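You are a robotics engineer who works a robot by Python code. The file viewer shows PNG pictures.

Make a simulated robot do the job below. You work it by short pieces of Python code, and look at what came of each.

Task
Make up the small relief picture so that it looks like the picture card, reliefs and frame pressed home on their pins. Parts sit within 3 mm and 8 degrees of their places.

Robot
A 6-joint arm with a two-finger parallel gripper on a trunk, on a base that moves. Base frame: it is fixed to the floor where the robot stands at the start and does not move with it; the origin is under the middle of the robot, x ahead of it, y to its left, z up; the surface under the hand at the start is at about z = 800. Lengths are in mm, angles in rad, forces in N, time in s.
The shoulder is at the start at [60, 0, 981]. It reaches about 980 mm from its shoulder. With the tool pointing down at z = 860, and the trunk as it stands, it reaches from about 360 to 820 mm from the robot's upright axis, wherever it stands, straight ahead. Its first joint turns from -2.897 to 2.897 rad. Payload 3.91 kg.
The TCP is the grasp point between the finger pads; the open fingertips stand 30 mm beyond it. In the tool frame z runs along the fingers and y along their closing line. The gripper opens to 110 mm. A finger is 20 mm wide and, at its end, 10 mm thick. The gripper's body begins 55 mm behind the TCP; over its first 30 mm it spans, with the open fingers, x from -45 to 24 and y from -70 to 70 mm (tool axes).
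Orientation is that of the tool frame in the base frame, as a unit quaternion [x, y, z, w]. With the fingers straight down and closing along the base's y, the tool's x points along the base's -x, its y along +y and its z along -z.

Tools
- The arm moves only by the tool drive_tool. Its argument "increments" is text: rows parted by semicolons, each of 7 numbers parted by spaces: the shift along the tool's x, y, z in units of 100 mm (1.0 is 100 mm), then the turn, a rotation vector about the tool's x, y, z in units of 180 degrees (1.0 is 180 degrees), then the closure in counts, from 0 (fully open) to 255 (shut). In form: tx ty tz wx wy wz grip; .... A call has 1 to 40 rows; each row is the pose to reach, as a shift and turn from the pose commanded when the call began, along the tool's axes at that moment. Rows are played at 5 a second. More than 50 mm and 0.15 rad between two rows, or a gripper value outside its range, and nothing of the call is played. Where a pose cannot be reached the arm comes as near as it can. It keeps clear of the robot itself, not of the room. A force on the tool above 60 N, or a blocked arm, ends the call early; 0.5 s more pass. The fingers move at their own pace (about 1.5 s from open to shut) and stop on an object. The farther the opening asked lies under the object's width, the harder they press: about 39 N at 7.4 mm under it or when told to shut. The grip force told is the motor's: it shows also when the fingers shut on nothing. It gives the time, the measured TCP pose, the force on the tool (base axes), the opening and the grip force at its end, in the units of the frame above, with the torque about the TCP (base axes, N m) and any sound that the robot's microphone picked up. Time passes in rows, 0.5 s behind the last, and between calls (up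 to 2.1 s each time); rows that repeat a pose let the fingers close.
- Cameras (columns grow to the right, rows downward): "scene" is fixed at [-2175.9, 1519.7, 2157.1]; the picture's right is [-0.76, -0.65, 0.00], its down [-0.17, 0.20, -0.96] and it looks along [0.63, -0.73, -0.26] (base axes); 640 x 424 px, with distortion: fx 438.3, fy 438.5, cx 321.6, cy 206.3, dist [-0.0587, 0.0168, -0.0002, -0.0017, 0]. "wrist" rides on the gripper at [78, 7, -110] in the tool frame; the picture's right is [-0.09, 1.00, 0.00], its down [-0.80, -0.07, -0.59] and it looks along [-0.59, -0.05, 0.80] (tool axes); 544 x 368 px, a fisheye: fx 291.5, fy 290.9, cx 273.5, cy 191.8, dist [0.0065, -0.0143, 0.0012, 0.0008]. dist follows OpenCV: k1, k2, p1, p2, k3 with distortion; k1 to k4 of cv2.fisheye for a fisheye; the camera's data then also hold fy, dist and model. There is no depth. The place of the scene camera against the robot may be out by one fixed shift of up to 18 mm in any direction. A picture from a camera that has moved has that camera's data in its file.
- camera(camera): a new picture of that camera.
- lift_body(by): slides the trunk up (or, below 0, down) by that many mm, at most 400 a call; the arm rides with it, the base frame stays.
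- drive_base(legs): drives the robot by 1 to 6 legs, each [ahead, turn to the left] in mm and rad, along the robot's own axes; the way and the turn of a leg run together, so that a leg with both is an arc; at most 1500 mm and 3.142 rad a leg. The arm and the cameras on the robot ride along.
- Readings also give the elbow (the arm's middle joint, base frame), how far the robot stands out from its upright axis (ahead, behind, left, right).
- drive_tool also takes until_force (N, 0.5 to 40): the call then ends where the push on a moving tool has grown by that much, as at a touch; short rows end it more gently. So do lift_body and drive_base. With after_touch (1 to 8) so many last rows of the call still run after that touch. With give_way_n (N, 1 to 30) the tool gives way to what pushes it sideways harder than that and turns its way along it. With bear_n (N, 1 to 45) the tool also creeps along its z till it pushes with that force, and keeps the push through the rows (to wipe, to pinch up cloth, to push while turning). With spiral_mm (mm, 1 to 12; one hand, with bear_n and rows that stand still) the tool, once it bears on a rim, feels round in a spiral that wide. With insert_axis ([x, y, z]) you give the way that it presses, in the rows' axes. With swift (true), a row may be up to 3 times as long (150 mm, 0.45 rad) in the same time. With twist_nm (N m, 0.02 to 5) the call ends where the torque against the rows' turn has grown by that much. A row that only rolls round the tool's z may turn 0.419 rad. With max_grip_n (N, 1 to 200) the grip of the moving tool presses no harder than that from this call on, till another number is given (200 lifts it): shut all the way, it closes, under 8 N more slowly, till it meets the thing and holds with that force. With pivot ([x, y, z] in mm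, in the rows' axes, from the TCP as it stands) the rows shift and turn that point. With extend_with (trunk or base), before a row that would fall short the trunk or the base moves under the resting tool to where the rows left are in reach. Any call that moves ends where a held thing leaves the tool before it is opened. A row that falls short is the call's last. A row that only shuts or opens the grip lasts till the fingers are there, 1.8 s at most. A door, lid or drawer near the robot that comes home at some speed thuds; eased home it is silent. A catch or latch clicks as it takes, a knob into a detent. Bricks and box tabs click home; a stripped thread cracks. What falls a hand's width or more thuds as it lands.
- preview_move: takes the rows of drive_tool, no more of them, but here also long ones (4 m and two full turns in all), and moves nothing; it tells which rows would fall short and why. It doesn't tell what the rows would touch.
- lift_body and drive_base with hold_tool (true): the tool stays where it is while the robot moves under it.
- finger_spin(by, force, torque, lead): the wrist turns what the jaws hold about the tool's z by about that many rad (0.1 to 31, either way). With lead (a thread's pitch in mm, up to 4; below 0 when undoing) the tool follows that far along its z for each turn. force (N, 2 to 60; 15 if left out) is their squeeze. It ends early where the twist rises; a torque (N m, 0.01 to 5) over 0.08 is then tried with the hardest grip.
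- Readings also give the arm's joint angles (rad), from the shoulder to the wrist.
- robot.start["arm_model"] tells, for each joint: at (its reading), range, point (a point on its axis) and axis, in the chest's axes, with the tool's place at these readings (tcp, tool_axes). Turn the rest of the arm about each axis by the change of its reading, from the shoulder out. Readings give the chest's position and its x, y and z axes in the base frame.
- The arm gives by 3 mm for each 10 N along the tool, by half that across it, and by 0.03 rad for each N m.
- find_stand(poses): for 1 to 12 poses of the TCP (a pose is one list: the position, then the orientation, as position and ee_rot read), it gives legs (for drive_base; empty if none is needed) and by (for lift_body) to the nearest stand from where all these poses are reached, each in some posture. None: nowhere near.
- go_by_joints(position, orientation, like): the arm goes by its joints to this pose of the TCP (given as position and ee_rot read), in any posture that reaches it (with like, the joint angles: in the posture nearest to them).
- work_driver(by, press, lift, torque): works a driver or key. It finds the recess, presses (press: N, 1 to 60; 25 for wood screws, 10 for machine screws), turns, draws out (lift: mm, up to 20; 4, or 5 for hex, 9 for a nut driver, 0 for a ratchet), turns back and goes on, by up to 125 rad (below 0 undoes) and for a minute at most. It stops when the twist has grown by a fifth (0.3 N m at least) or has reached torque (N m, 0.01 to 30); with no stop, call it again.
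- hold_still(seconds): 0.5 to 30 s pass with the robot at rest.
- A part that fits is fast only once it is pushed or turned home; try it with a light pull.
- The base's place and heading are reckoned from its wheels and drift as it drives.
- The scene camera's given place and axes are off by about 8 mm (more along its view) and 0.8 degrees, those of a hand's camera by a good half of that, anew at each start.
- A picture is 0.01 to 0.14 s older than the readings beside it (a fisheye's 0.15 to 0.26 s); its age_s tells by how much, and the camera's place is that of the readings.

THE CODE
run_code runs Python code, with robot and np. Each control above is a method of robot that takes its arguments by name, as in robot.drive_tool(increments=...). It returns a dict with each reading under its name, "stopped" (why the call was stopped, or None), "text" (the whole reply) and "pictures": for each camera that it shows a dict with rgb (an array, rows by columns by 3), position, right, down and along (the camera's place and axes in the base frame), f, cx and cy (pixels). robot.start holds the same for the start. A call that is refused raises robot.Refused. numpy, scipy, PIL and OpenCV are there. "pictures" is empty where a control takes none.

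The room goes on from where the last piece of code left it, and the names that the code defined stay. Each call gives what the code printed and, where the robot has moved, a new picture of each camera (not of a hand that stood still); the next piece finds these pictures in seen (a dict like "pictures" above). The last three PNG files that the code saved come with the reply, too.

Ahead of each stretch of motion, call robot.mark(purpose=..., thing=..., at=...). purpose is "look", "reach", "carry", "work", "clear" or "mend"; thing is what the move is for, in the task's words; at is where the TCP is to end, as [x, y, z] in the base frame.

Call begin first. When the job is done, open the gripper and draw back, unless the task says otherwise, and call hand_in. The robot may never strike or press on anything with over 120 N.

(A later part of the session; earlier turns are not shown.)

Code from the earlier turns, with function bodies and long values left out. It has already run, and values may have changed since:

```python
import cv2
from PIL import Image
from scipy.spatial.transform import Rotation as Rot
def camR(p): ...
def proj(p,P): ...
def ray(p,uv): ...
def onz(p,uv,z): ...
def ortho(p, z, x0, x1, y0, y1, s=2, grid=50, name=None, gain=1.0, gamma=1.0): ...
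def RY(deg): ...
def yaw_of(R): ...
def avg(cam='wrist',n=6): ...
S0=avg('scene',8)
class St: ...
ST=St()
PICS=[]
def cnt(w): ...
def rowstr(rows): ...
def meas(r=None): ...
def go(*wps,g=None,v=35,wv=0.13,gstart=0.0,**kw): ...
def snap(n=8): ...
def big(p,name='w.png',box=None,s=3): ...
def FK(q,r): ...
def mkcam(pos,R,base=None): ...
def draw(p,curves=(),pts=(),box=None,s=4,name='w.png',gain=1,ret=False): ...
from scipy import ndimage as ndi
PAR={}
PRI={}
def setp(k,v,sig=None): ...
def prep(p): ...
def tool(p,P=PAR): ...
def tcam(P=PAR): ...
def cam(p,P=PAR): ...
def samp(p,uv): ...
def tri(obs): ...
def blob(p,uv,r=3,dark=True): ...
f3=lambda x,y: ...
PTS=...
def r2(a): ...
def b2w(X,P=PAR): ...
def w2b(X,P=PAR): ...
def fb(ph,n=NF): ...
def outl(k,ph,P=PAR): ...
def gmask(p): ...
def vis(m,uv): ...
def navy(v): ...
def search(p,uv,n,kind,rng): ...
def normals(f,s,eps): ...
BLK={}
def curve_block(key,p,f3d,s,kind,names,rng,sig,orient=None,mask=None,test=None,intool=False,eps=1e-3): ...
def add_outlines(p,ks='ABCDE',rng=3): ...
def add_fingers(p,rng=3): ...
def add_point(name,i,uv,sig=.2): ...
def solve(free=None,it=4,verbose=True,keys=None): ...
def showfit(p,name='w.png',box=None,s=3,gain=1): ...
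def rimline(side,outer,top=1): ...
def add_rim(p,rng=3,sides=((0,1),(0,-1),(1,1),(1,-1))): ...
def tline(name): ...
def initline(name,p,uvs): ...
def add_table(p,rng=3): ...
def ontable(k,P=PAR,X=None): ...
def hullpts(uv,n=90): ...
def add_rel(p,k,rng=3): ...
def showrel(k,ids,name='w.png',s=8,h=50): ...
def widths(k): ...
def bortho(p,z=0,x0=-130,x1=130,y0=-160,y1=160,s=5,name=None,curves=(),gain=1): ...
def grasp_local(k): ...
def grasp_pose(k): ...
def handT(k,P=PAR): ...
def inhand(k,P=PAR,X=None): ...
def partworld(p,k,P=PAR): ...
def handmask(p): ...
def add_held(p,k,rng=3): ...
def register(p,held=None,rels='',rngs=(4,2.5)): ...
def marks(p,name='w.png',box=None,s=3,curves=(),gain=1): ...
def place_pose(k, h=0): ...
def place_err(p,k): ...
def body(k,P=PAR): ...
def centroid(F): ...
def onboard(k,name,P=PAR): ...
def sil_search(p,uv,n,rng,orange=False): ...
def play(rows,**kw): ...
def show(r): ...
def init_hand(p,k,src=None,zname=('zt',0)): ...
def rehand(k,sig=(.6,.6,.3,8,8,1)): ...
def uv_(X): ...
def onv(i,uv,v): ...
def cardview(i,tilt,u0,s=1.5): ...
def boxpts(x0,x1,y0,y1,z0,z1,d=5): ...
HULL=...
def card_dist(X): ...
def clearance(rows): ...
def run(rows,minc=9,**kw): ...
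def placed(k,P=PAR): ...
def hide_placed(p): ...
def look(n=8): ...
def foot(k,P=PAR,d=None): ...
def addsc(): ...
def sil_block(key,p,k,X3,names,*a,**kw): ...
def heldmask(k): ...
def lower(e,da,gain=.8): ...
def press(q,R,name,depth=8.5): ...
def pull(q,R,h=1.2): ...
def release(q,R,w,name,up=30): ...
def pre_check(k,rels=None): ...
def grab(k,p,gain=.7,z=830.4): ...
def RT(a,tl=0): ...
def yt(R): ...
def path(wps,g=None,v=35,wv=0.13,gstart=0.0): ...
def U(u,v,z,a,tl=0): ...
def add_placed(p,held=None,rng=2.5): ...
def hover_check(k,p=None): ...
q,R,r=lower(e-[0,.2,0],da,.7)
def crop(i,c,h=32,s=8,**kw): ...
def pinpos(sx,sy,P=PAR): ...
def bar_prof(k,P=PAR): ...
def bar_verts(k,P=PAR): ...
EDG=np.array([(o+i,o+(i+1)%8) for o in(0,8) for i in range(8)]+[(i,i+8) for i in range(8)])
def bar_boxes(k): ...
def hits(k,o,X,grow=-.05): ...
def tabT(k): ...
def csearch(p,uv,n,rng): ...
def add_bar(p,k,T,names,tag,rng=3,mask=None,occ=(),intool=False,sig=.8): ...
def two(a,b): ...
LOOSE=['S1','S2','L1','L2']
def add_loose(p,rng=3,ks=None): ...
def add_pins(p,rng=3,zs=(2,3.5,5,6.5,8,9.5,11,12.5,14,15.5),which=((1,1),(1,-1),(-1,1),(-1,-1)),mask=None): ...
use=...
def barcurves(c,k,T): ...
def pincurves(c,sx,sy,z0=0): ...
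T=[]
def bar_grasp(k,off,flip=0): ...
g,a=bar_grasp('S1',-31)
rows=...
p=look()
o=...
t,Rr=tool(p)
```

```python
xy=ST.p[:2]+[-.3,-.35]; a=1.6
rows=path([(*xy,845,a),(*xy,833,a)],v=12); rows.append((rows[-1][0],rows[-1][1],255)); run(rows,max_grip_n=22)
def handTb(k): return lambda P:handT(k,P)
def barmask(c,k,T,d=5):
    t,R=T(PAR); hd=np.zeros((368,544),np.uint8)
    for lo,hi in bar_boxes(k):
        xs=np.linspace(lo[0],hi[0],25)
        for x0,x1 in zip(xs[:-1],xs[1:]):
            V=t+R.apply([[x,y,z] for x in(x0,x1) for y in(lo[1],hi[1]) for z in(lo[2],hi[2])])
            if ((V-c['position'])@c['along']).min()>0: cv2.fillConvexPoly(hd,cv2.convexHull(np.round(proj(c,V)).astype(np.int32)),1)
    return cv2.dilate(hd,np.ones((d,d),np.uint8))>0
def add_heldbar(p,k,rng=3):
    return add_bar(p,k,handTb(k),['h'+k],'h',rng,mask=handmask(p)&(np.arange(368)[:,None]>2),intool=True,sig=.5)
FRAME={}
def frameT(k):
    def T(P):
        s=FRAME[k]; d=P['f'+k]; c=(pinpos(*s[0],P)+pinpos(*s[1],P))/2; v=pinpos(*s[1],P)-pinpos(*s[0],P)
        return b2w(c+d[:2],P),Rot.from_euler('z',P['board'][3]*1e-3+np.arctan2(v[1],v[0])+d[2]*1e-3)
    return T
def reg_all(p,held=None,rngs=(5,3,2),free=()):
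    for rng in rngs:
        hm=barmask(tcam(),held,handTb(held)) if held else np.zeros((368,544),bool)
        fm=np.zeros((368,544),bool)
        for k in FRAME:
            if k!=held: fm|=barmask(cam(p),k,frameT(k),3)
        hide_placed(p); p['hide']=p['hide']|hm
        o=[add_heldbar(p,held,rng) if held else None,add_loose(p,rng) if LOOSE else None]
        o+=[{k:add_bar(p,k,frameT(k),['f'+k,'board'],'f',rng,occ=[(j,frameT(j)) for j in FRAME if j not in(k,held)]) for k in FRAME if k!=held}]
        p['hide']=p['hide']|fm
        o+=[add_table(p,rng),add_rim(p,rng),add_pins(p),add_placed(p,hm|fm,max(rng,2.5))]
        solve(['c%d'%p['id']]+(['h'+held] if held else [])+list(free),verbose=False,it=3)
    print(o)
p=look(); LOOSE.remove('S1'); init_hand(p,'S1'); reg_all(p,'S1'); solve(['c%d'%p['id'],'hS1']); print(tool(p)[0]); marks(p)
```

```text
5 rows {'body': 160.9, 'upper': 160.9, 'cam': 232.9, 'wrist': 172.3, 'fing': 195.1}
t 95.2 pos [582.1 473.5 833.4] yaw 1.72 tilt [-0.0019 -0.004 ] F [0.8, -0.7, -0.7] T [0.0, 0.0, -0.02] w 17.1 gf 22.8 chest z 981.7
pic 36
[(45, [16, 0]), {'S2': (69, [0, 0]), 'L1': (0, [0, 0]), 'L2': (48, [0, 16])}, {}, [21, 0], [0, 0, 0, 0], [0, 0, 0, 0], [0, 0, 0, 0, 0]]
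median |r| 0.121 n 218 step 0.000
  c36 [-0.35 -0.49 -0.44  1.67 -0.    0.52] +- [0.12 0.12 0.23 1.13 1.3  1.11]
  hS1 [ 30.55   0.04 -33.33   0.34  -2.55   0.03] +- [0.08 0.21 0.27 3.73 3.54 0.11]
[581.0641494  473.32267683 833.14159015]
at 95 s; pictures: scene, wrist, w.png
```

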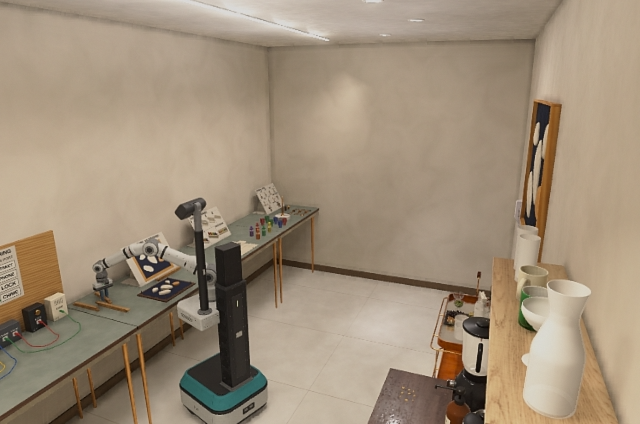

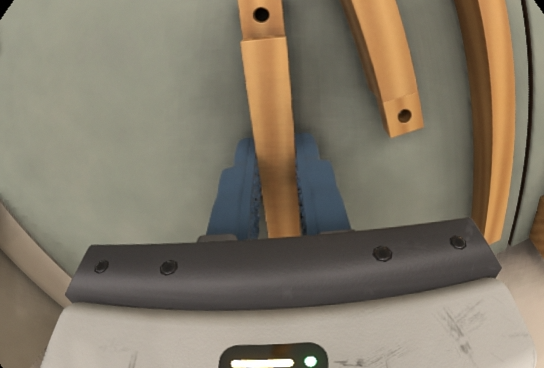

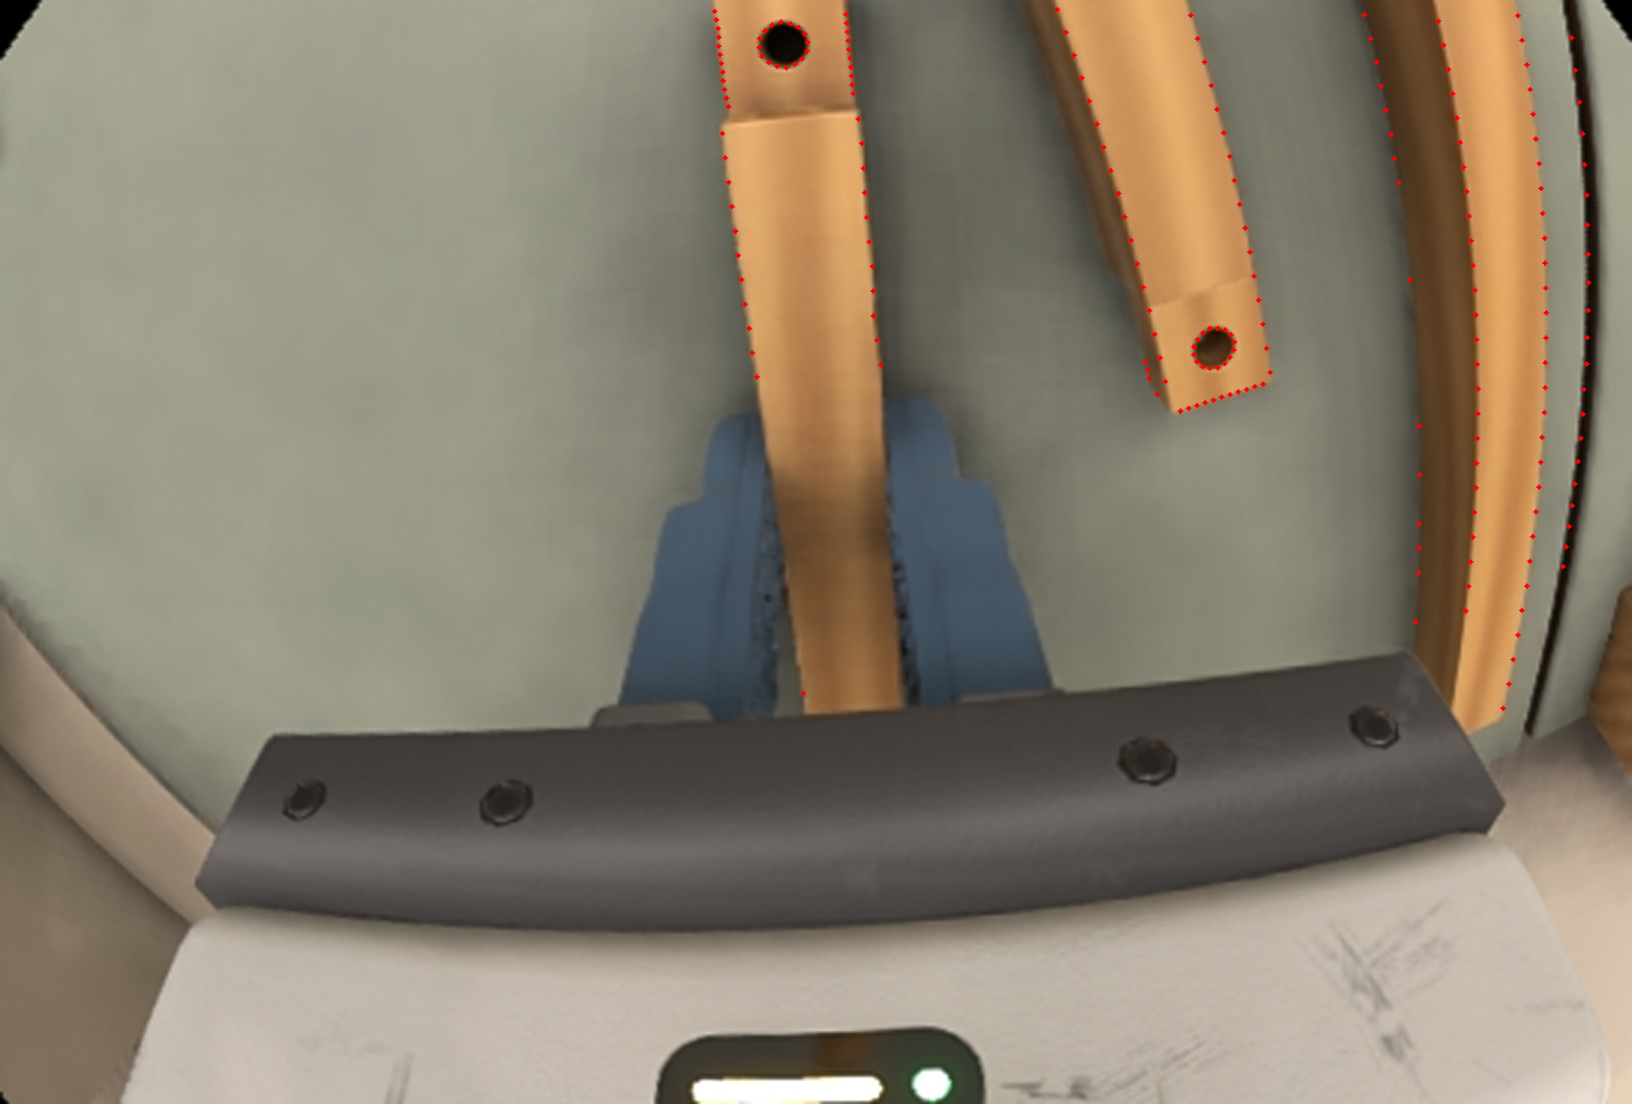

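```python
FRAME['S1']=((-1,-1),(1,-1)); setp('fS1',[0,0,0],[.3,.3,3])
def bar_place(k,h=0):
    th,Rh=handT(k); t,Rw=frameT(k)({**PAR,'f'+k:np.zeros(3)}); R=Rw*Rh.inv(); return t+[0,0,h]-R.apply(th),R
def bar_err(p,k):
    X,Rw=partworld(p,k); L=PAR['pins'][0 if k[0]=='S' else 1]; E=[X+Rw.apply([sg*L,0,0])-b2w(pinpos(*s)) for sg,s in zip((-1,1),FRAME[k])]
    n=Rw.apply([0,1,0]); da=np.degrees((E[1]-E[0])@n/2/L); t,R=bar_place(k); e=tool(p)[0]-t
    f=(L-PAR['h'+k][0]*np.cos(np.radians(PAR['h'+k][5])))/2/L; e=E[0]*(1-f)+E[1]*f
    print('hole errs',np.round(E[0],2),np.round(E[1],2),'at tcp',np.round(e,2),'yaw %.2f'%da,'| cmd',np.round(ST.p,2),'%.2f'%yaw_of(ST.R),'est',np.round(tool(p)[0],2),'corr',np.round(PAR['c%d'%p['id']],1)); return e,da
def sethull(k):
    t,R=handT(k); V=bar_verts(k); HULL['held']=t+R.apply(boxpts(V[:,0].min(),V[:,0].max(),-9,9,0,22))
sethull('S1')
t,R=bar_place('S1',24); a,tl=yt(R); print(t,a,tl)
robot.mark(purpose='carry',thing='first short frame bar',at=[float(t[0]),float(t[1]),float(t[2]-24)])
ut=uv_(t)
rows=path([(577,470,868,2),U(545,185,890,12),U(440,40,892,18),U(ut[0]+2,ut[1]+22,884,a),(t[0],t[1]+.5,t[2],a,tl)],v=36); rows.append(rows[-1]); run(rows)
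def bar_check(k,p=None):
    p=p or look(); add_heldbar(p,k)
    for key in[(p['id'],'h'+k),(p['id'],'h'+k,-1)]:
        if key in BLK: r=BLK[key]['f'](PAR); print('held residual %.2f %.2f'%(r.mean(),r.std()),end='; ')
    reg_all(p,k); print(np.round(PAR['h'+k],2)); e,da=bar_err(p,k); return p,e,da
p,e,da=bar_check('S1'); marks(p)
draw(p,pincurves(cam(p),-1,-1,17),box=(230,0,295,45),s=14,name='a.png',gain=1.6)
```

```text
[426.32174451 -14.96331892 869.07699125] 18.507111217579507 -0.14613949856084527
19 rows {'body': 136.6, 'upper': 143.4, 'cam': 230.1, 'wrist': 161.0, 'fing': 155.6, 'held': 64.8}
t 99.4 pos [426.6 -14.8 869.8] yaw 18.30 tilt [-0.002  -0.0003] F [-0.8, -0.6, -0.3] T [0.05, 0.02, -0.01] w 17.1 gf 23.3 chest z 981.7
pic 37
held residual 0.09 0.22; held residual -0.07 0.18; [(45, [16, 0]), {'S2': (0, [0, 0]), 'L1': (0, [0, 0]), 'L2': (0, [0, 0])}, {}, [0, 0], [6, 6, 0, 8, 10, 16], [4, 0, 0, 0], [76, 105, 58, 30, 114]]
[ 30.53  -0.04 -33.29  -0.84  -0.39  -0.02]
hole errs [ 0.01 -0.47 24.1 ] [ 0.38 -1.58 23.81] at tcp [ 0.14 -0.86 24.  ] yaw -0.33 | cmd [426.32 -14.46 869.08] 18.51 est [426.45 -15.78 868.97] corr [ 0.  -0.8 -0.7 -0.2 -1.1 -1. ]
at 99 s; pictures: scene, wrist, w.png, a.png
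```

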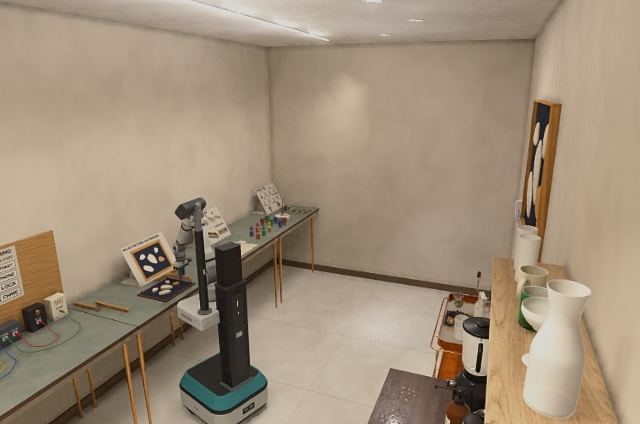

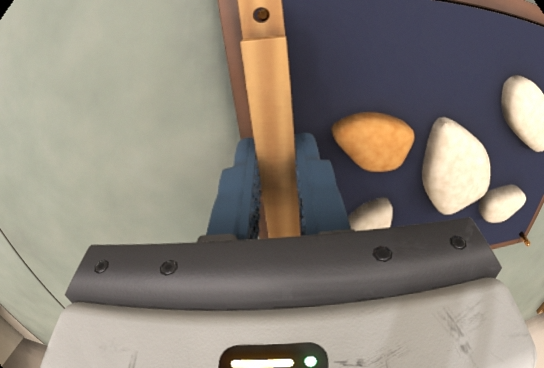

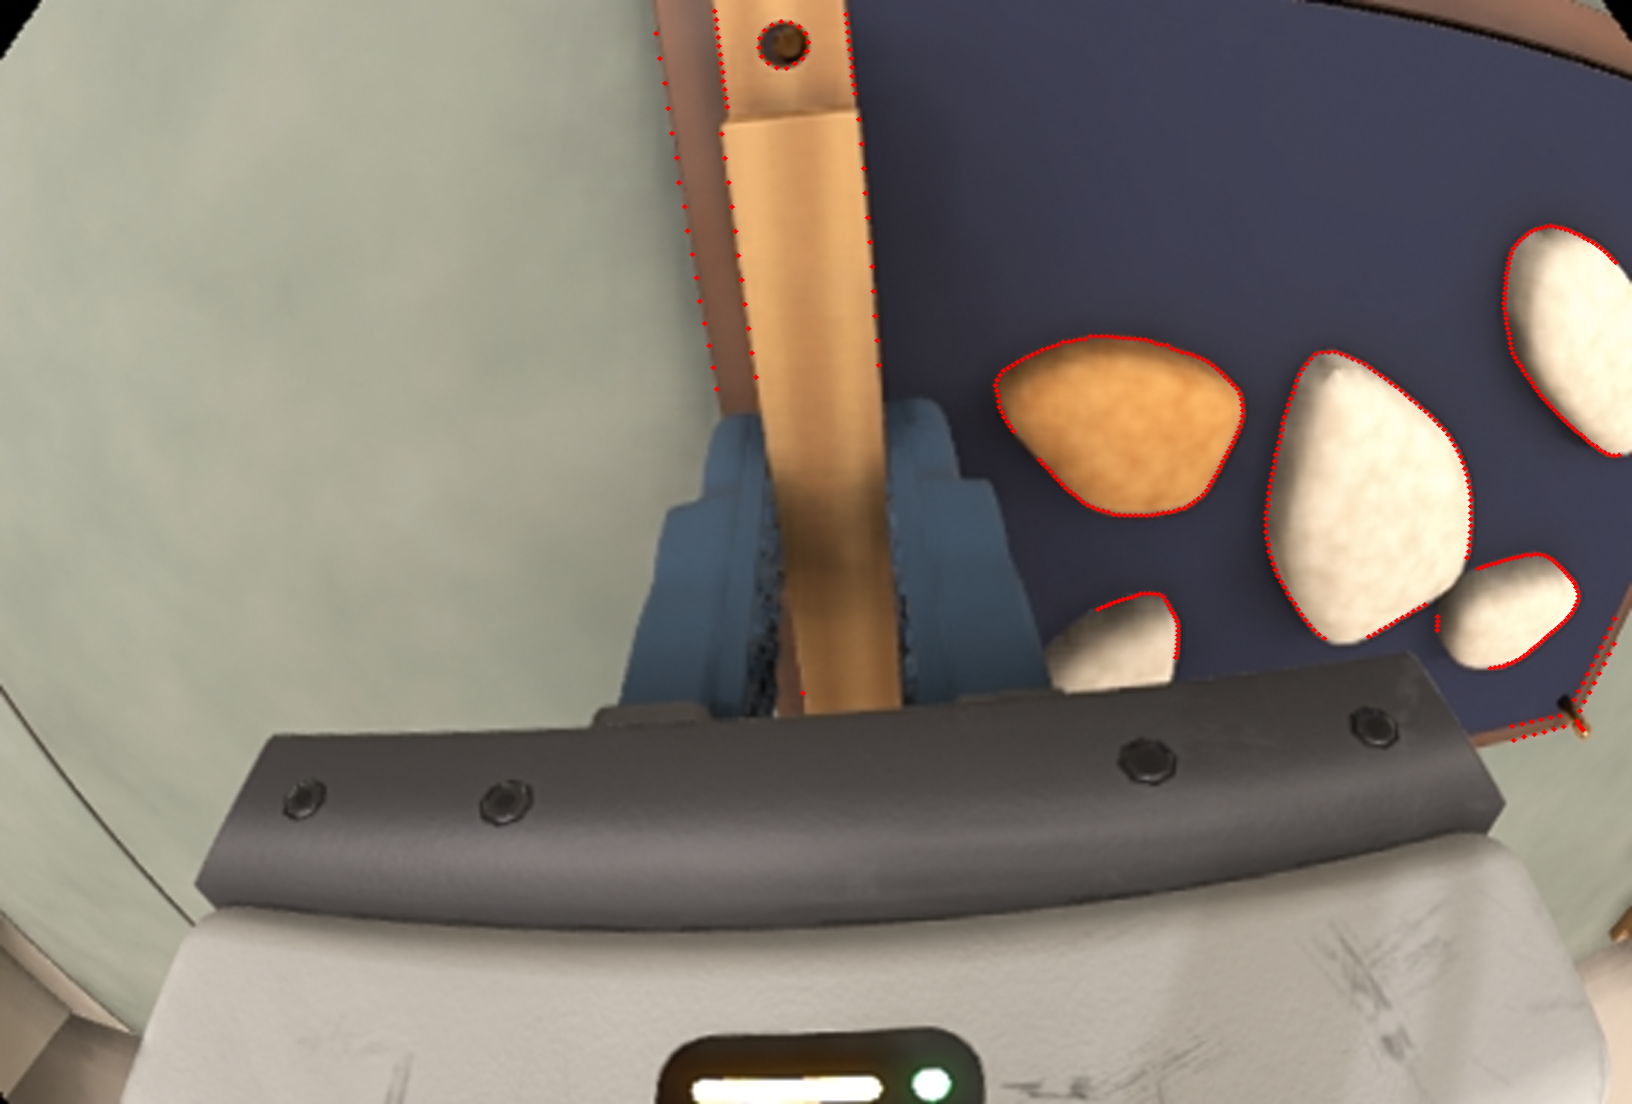

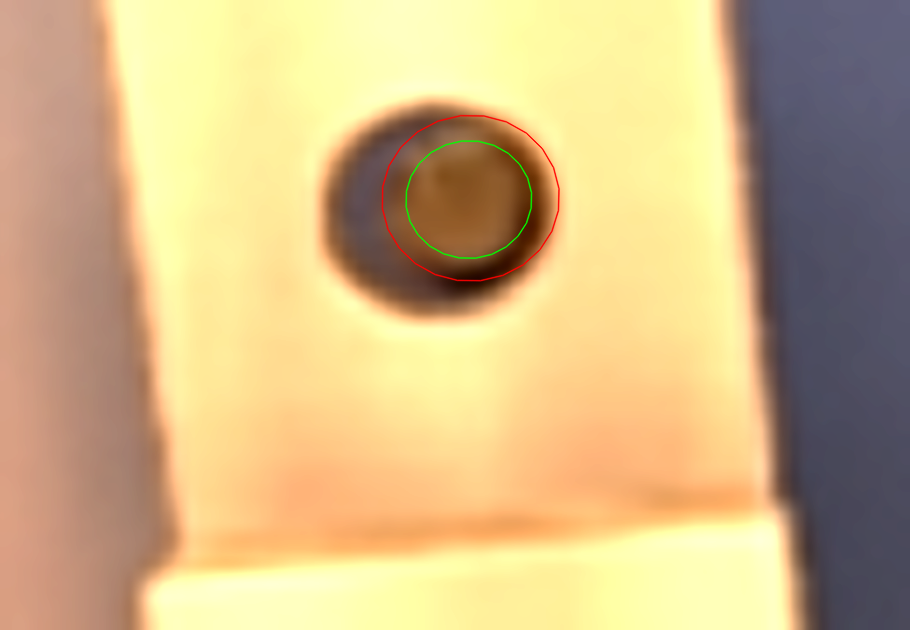

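```python
def trim(e,da,h,gain=.8,gy=.9):
    q=ST.p-[gain*e[0],gain*e[1],e[2]]; R=Rot.from_euler('z',-gy*da,degrees=True)*ST.R
    play([(q+[0,0,z],R,255) for z in((e[2]+h)/2,h,h)]); return q,R
q,R=trim(e,da,20.5); p,e,da=bar_check('S1')
draw(p,pincurves(cam(p),-1,-1,17),box=(230,0,295,45),s=14,name='a.png',gain=1.6)
```

```text
t 100.1 pos [425.7 -15.5 866.6] yaw 18.64 tilt [-0.0039 -0.0006] F [0.6, 0.4, -1.1] T [0.01, 0.03, -0.01] w 17.1 gf 22.7 chest z 981.7
pic 38
held residual 0.07 0.18; held residual -0.06 0.14; [(45, [16, 0]), {'S2': (0, [0, 0]), 'L1': (0, [0, 0]), 'L2': (0, [0, 0])}, {}, [0, 0], [5, 5, 0, 9, 11, 16], [6, 0, 0, 0], [75, 95, 56, 26, 107]]
[ 30.52  -0.07 -33.27  -1.65   0.68  -0.04]
hole errs [-1.23 -0.02 21.51] [-1.34  0.32 20.68] at tcp [-1.27  0.1  21.22] yaw 0.10 | cmd [426.21 -13.78 865.58] 18.81 est [425.09 -14.78 866.13] corr [-0.2  0.4 -0.4  0.2 -1.7 -0.2]
at 100 s; pictures: scene, wrist, a.png
```

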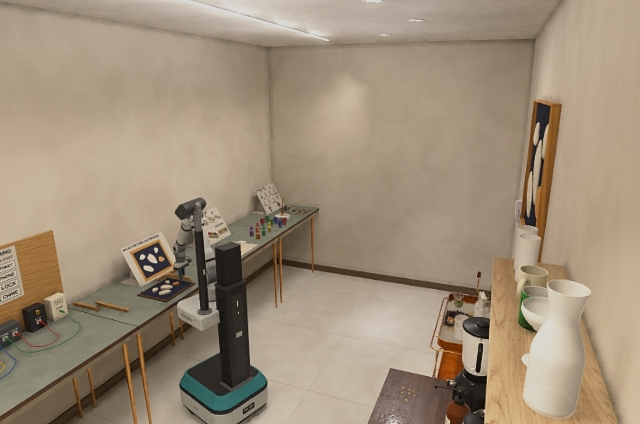

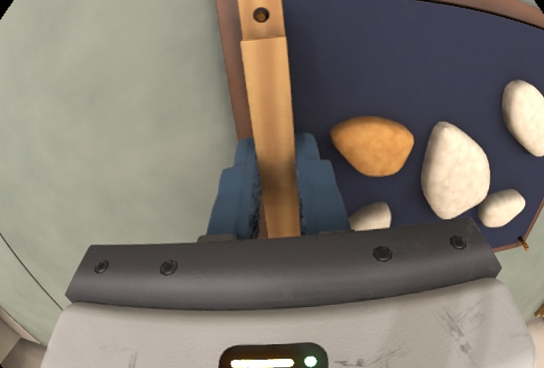

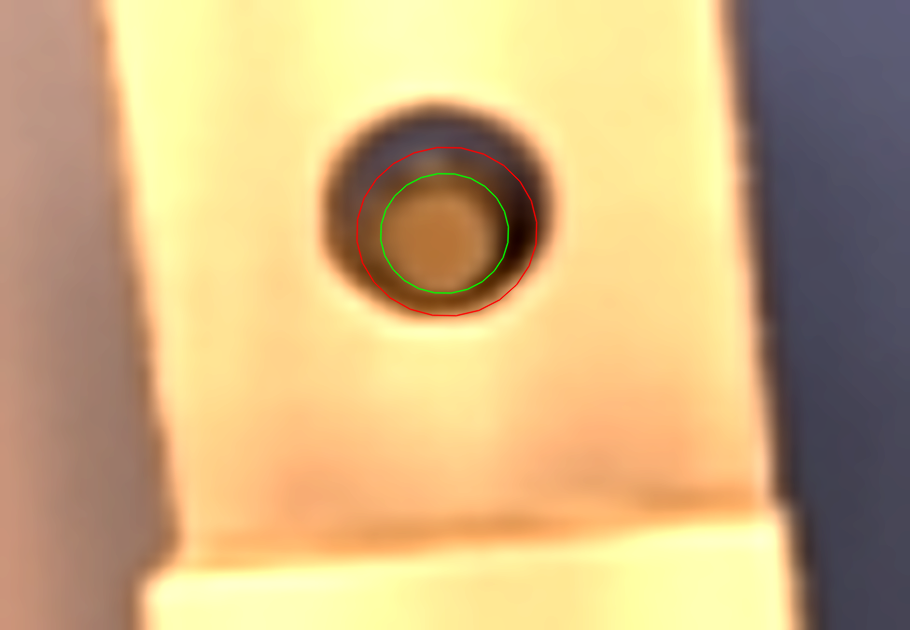

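```python
q=q+[.8,0,-.3]
def bar_lower(q,R,hs=(20,19,18,17,16,15,13,10,7,4),f=6): return play([(q+[0,0,h],R,255) for h in hs],until_force=f)
r=bar_lower(q,R); p,e,da=bar_check('S1')
draw(p,pincurves(cam(p),-1,-1,17),box=(230,0,295,45),s=14,name='a.png',gain=1.3)
```

```text
t 102.5 pos [428.  -14.6 850.6] yaw 18.64 tilt [-0.0039 -0.0006] F [-1.5, -0.1, -1.0] T [-0.02, -0.02, 0.0] w 17.1 gf 23.0 chest z 981.7
pic 39
held residual 0.10 0.18; held residual -0.12 0.10; [(45, [16, 0]), {'S2': (0, [0, 0]), 'L1': (0, [0, 0]), 'L2': (0, [0, 0])}, {}, [0, 0], [7, 7, 0, 4, 0, 14], [6, 0, 0, 0], [55, 85, 58, 20, 104]]
[ 30.51  -0.11 -33.26  -2.03   1.36  -0.07]
hole errs [ 0.76 -0.14  5.21] [0.66 0.17 4.52] at tcp [ 0.72 -0.03  4.97] yaw 0.09 | cmd [427.01 -13.78 848.78] 18.81 est [427.04 -14.9  849.84] corr [-0.5 -0.5 -0.1  0.4 -1.5 -0.3]
at 103 s; pictures: scene, wrist, a.png
```

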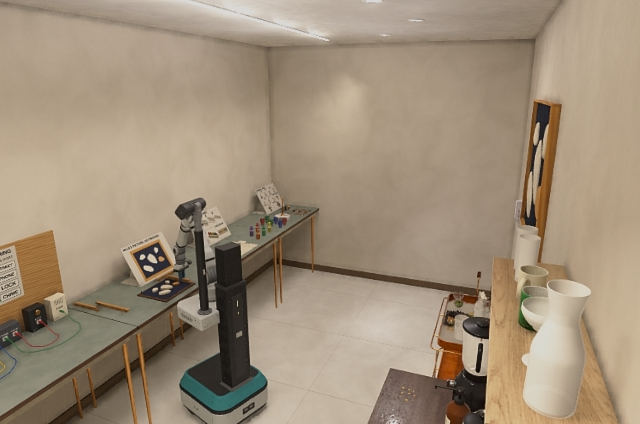

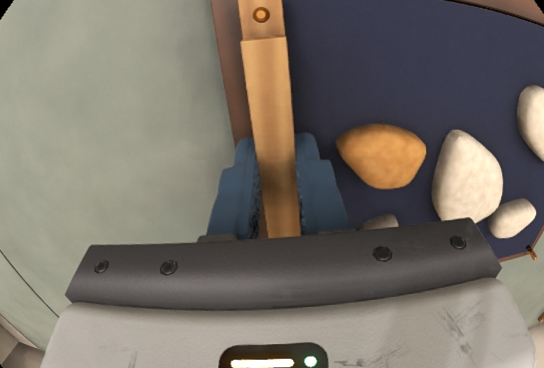

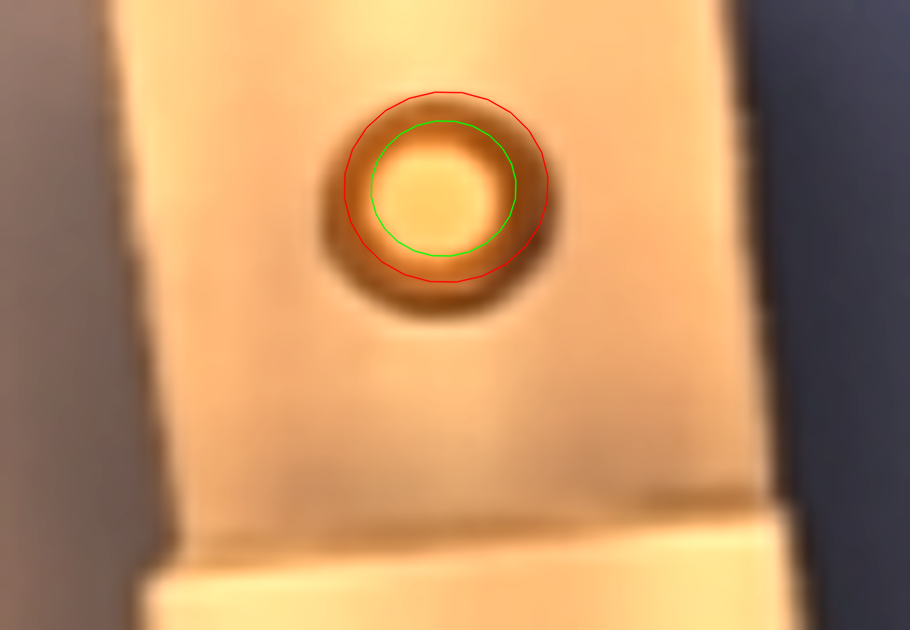

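```python
def bar_press(q,R,name,depth=12):
    robot.mark(purpose='work',thing=name,at=[float(v) for v in q])
    hs=list(np.linspace(2,-depth,8))+[-depth]*2
    return play([(q+[0,0,h],R,255) for h in hs],max_grip_n=200)
q=q+[-.3,0,0]
r=bar_press(q,R,'first short frame bar'); h0=PAR['hS1'].copy(); rehand('S1',(.5,.3,.7,4,6,.3)); p,e,da=bar_check('S1'); PRI['c%d'%p['id']]=(np.zeros(6),np.array([2,2,2,4,4,4.]))
```

```text
t 104.6 pos [427.5 -14.3 844.9] yaw 18.64 tilt [0. 0.] F [-1.2, 0.4, 31.2] T [0.02, 0.14, -0.01] w 17.0 gf 38.8 chest z 981.1
    {'mean force': [-2.21, 0.18, 30.86]}
pic 40
held residual 0.12 0.22; held residual -0.14 0.36; [(45, [16, 0]), {'S2': (0, [0, 0]), 'L1': (0, [0, 0]), 'L2': (0, [0, 0])}, {}, [0, 0], [7, 6, 0, 3, 0, 15], [5, 0, 0, 0], [50, 81, 59, 0, 102]]
[ 30.58  -0.11 -32.98  -2.13   2.94  -0.11]
hole errs [ 0.08 -0.01 -0.06] [ 0.08  0.01 -0.6 ] at tcp [ 0.08 -0.   -0.25] yaw 0.00 | cmd [426.71 -13.78 832.78] 18.81 est [426.25 -14.9  844.31] corr [-1.  -0.4 -0.7 -0.4 -1.3  0.1]
at 105 s; pictures: scene, wrist
```

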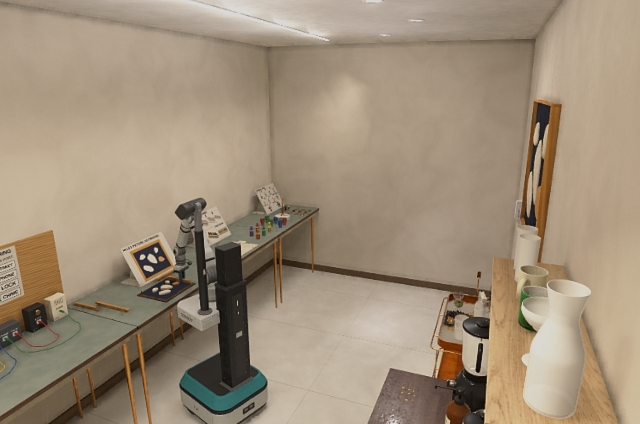

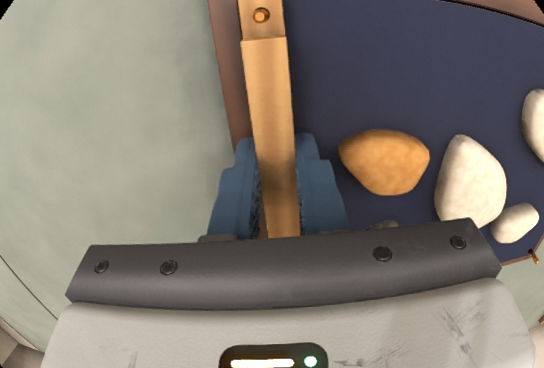

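```python
fz=pull(q,R,1.5); print(ST.last['text']); p,e,da=bar_check('S1'); PRI['c%d'%p['id']]=(np.zeros(6),np.array([2,2,2,4,4,4.]))
```

```text
t 105.9 pos [427.3 -14.  845.6] yaw 18.76 tilt [-0.002  -0.0003] F [1.7, -0.4, -1.6] T [-0.03, 0.01, -0.02] w 17.0 gf 39.5 chest z 980.5
    {'mean force': [-0.07, -0.05, -0.48]}
time: 105.9
position: [427.3, -14.0, 845.6]
ee_rot: [-0.163, 0.987, 0.0, -0.001]
wrist_force: [1.7, -0.4, -1.6]
mean force: [-0.07, -0.05, -0.48]
wrist_torque: [-0.03, 0.01, -0.02]
width: 17.0
grip_force: 39.5
joint angles: [0.038, 0.29, 0.0, 2.33, -0.002, 0.525, -0.363]
elbow: [209.6, -4.1, 1353.1]
joints allow a turn about the tool's z of: [3.316, -2.618]
trunk travel left (down, up): [-406.0, 204.0]
robot x, y, heading: [-2.2, -3.0, 0.002]
stands out: [476.0, 260.0, 266.0, 263.0]
chest position: [0.4, 0.2, 980.5]
chest axes: [[1.0, 0.0, -0.0001], [0.0, 1.0, 0.0], [0.0001, 0.0, 1.0]]
pic 41
held residual 0.08 0.19; held residual -0.12 0.17; [(45, [16, 0]), {'S2': (0, [0, 0]), 'L1': (0, [0, 0]), 'L2': (0, [0, 0])}, {}, [0, 0], [7, 6, 0, 3, 0, 14], [5, 0, 0, 0], [52, 82, 57, 11, 104]]
[ 30.54  -0.14 -32.94  -1.79   2.52  -0.13]
hole errs [0.3  0.02 1.88] [0.26 0.13 0.8 ] at tcp [0.29 0.05 1.5 ] yaw 0.03 | cmd [426.71 -13.78 846.28] 18.81 est [426.6  -14.83 846.03] corr [-0.6 -0.4  0.1 -0.2 -1.1 -1. ]
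at 106 s; pictures: scene, wrist
```

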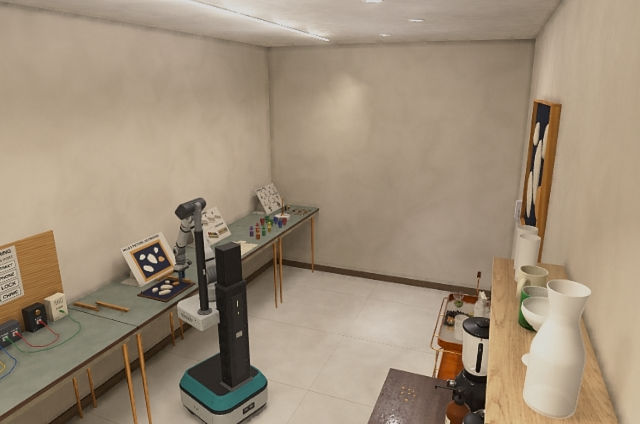

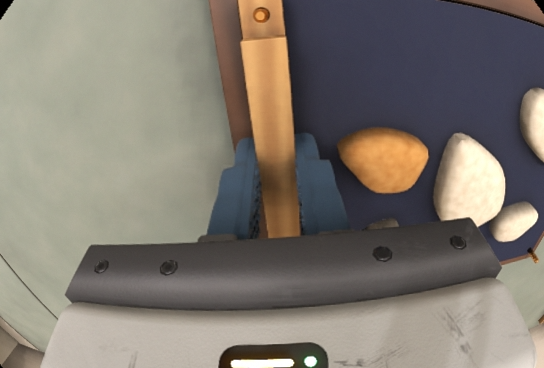

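```python
r=bar_press(q+[0,0,-1],R,'first short frame bar',17); rehand('S1',(.5,.3,1,4,6,.3)); p,e,da=bar_check('S1'); PRI['c%d'%p['id']]=(np.zeros(6),np.array([2,2,2,4,4,4.])); big(p,box=(170,0,400,245),s=5)
```

```text
t 108.0 pos [427.1 -15.3 843.3] yaw 18.64 tilt [0.0016 0.0023] F [-2.9, 0.4, 40.2] T [0.12, 0.15, 0.0] w 16.9 gf 38.6 chest z 980.7
    {'mean force': [-3.14, 0.08, 40.97]}
pic 42
held residual -0.27 0.54; held residual -0.17 0.59; [(46, [16, 0]), {'S2': (0, [0, 0]), 'L1': (0, [0, 0]), 'L2': (0, [0, 0])}, {}, [0, 0], [7, 6, 0, 0, 0, 15], [5, 0, 0, 0], [46, 80, 51, 0, 101]]
[ 30.29  -0.1  -30.95  -2.46   8.04  -0.08]
hole errs [ 0.02  0.06 -0.47] [ 0.02  0.06 -1.63] at tcp [ 0.02  0.06 -0.88] yaw 0.00 | cmd [426.71 -13.78 826.78] 18.81 est [426.42 -14.79 841.5 ] corr [-0.5  0.8 -1.3 -0.8 -1.2 -0.7]
at 108 s; pictures: scene, wrist, w.png
```

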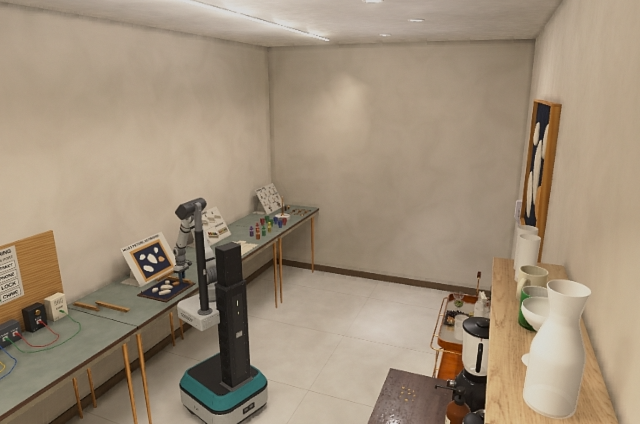

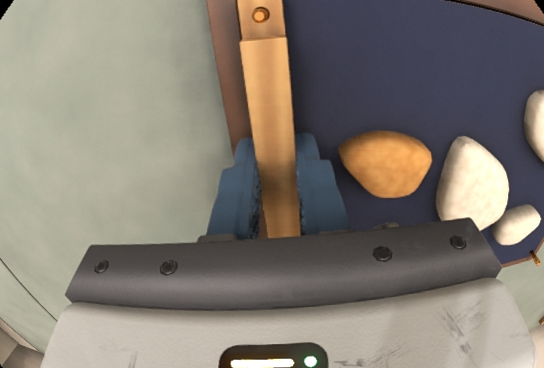

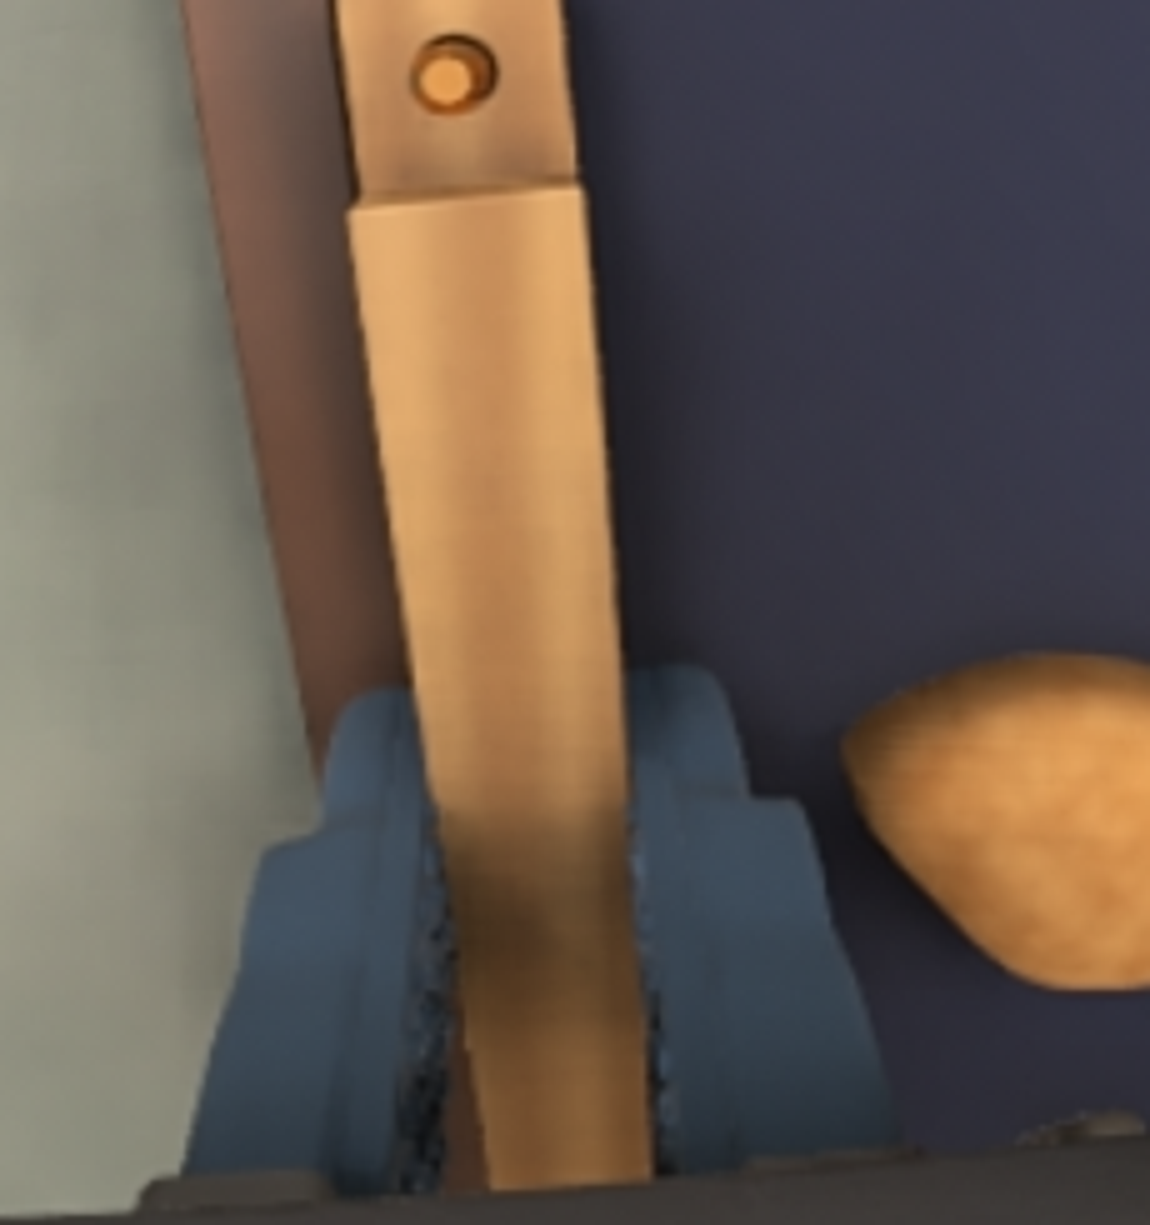

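```python
q1=np.array([q[0],q[1],841.7])
r=play([(q1+[0,0,z],R,255) for z in (-10,-5,-1.5,.7,1.4,1.4,1.4)]); rehand('S1',(.5,.3,.7,4,6,.3)); p,e,da=bar_check('S1'); PRI['c%d'%p['id']]=(np.zeros(6),np.array([2,2,2,4,4,4.]))
S1=avg('scene',8); Image.fromarray(S1['rgb'][255:315,125:205]).resize((1280,960),Image.BICUBIC).save('s.png')
```

```text
t 109.5 pos [425.9 -14.3 844.2] yaw 18.53 tilt [-0.0036 -0.0026] F [0.8, 0.0, -0.5] T [0.0, 0.05, -0.02] w 17.0 gf 38.8 chest z 981.7
    {'mean force': [-0.67, -0.21, -0.66]}
pic 43
held residual 0.11 0.17; held residual -0.12 0.23; [(45, [16, 0]), {'S2': (0, [0, 0]), 'L1': (0, [0, 0]), 'L2': (0, [0, 0])}, {}, [0, 0], [7, 6, 0, 0, 0, 15], [4, 0, 0, 0], [49, 80, 54, 0, 101]]
[ 30.25  -0.04 -30.71  -2.55   9.45  -0.08]
hole errs [-0.1   0.13  1.68] [-0.15  0.23 -0.72] at tcp [-0.12  0.16  0.84] yaw 0.03 | cmd [426.71 -13.78 843.1 ] 18.81 est [426.47 -14.68 842.93] corr [ 0.6  0.3 -0.   1.1 -1.2  0.5]
at 110 s; pictures: scene, wrist, s.png
```

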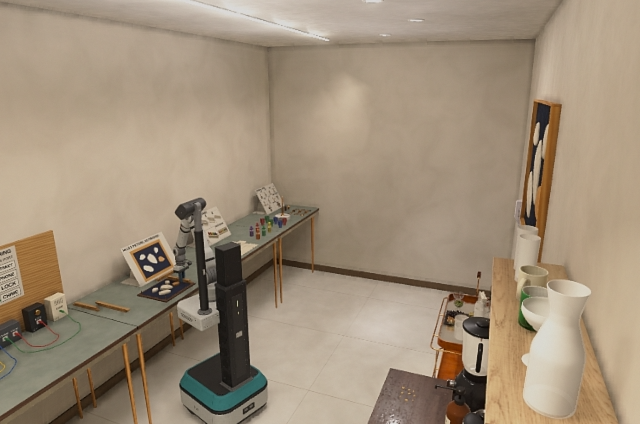

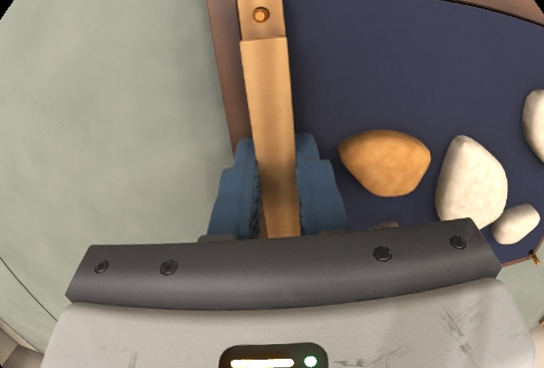

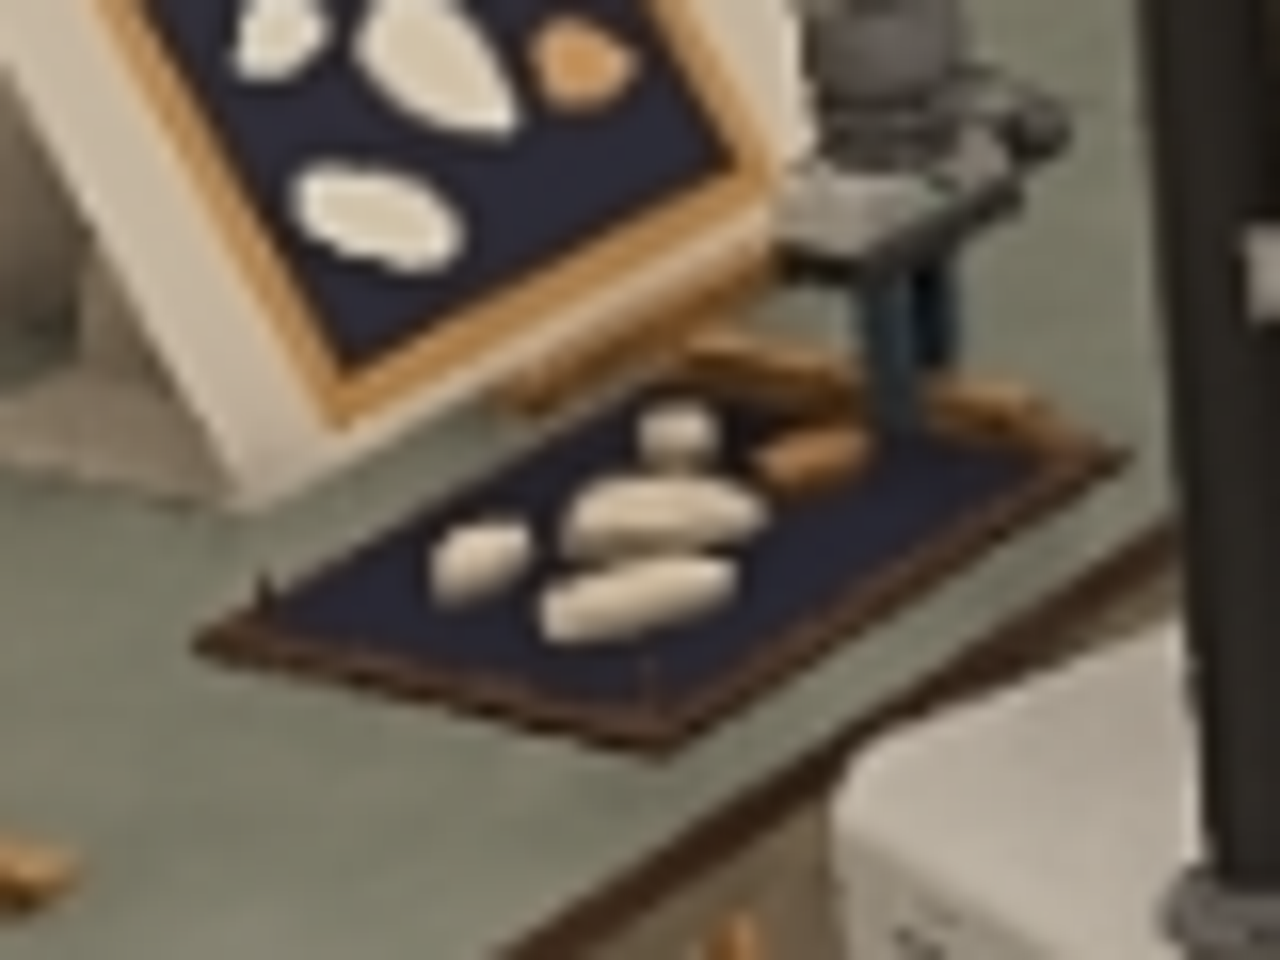

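```python
def holefit(c,t,R,m,z):
    d=R.inv().apply(ray(c,m)); o=R.inv().apply(c['position']-t); X=(o+d*((z-o[2])/d[:,2])[:,None])[:,:2]
    A=np.c_[2*X,np.ones(len(X))]; s=np.linalg.lstsq(A,(X**2).sum(1),rcond=None)[0]; return np.round(s[:2],2),round(np.sqrt(s[2]+s[0]**2+s[1]**2),2)
for key,b in BLK.items():
    if len(key)==3 and key[1][0]=='t':
        k=key[1][1:]; c=cam(PICS[key[0]]); t_,R_=tabT(k)(PAR); print(key,holefit(c,t_,R_,b['m'],PAR['bar'][2 if k[0]=='S' else 1]),'px r %.1f'%np.linalg.norm(b['m']-b['m'].mean(0),axis=1).mean())
T=[crop(36,(404,116),16,14,gain=1.3),crop(35,(381,94),16,14,gain=1.3),crop(36,(261,16),16,14,gain=1.3),crop(31,(416,214),16,14,gain=1.8),crop(28,(141,229),16,14,gain=1.8),crop(43,(261,16),16,14)]
Image.fromarray(np.vstack([np.hstack(T[:3]),np.hstack(T[3:])])).save('a.png')
S1=avg('scene',16)
cs=np.float32([[120.3,248.2],[162.3,231.6],[180,265.8],[140,286.3]])
M=cv2.getPerspectiveTransform(np.float32([[0,0],[1270,0],[1270,950],[0,950]])+40,cs)
Image.fromarray(np.clip(cv2.warpPerspective(S0['f32'],M,(1350,1030),flags=cv2.INTER_CUBIC|cv2.WARP_INVERSE_MAP),0,255).astype(np.uint8)).save('b.png')
```

```text
(0, 'tS1', -1) (array([-101.16,    0.23]), np.float64(2.99)) px r 1.2
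(0, 'tS2', -1) (array([-101.13,    0.28]), np.float64(3.33)) px r 1.2
(0, 'tL1', -1) (array([-129.56,    0.02]), np.float64(2.79)) px r 1.6
(0, 'tL1', 1) (array([129.14,  -0.08]), np.float64(2.87)) px r 1.3
(0, 'tL2', 1) (array([129.31,  -0.18]), np.float64(3.24)) px r 1.2
(1, 'tL1', -1) (array([-129.3 ,    0.34]), np.float64(2.91)) px r 1.9
(2, 'tL2', -1) (array([-129.33,   -0.02]), np.float64(3.22)) px r 2.9
(16, 'tL2', -1) (array([-129.51,    0.38]), np.float64(3.7)) px r 1.9
(19, 'tS1', -1) (array([-101.45,    0.13]), np.float64(3.22)) px r 3.5
(19, 'tS2', -1) (array([-101.6 ,    0.16]), np.float64(3.11)) px r 2.4
(28, 'tL1', -1) (array([-129.28,    0.03]), np.float64(3.24)) px r 3.8
(30, 'tS2', -1) (array([-101.4 ,    0.06]), np.float64(3.31)) px r 3.5
(30, 'tL1', 1) (array([129.53,  -1.14]), np.float64(6.78)) px r 1.4
(31, 'tS2', -1) (array([-101.44,    0.07]), np.float64(3.3)) px r 3.6
(32, 'tL1', -1) (array([-129.3,    0.1]), np.float64(3.27)) px r 3.2
(33, 'tL1', -1) (array([-129.29,    0.09]), np.float64(3.2)) px r 3.2
(35, 'tS1', -1) (array([-101.56,    0.01]), np.float64(3.23)) px r 6.0
(35, 'tL2', 1) (array([129.36,   0.01]), np.float64(3.38)) px r 5.7
(36, 'tL2', 1) (array([129.35,   0.04]), np.float64(3.44)) px r 6.8
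at 110 s; pictures: a.png, b.png
```

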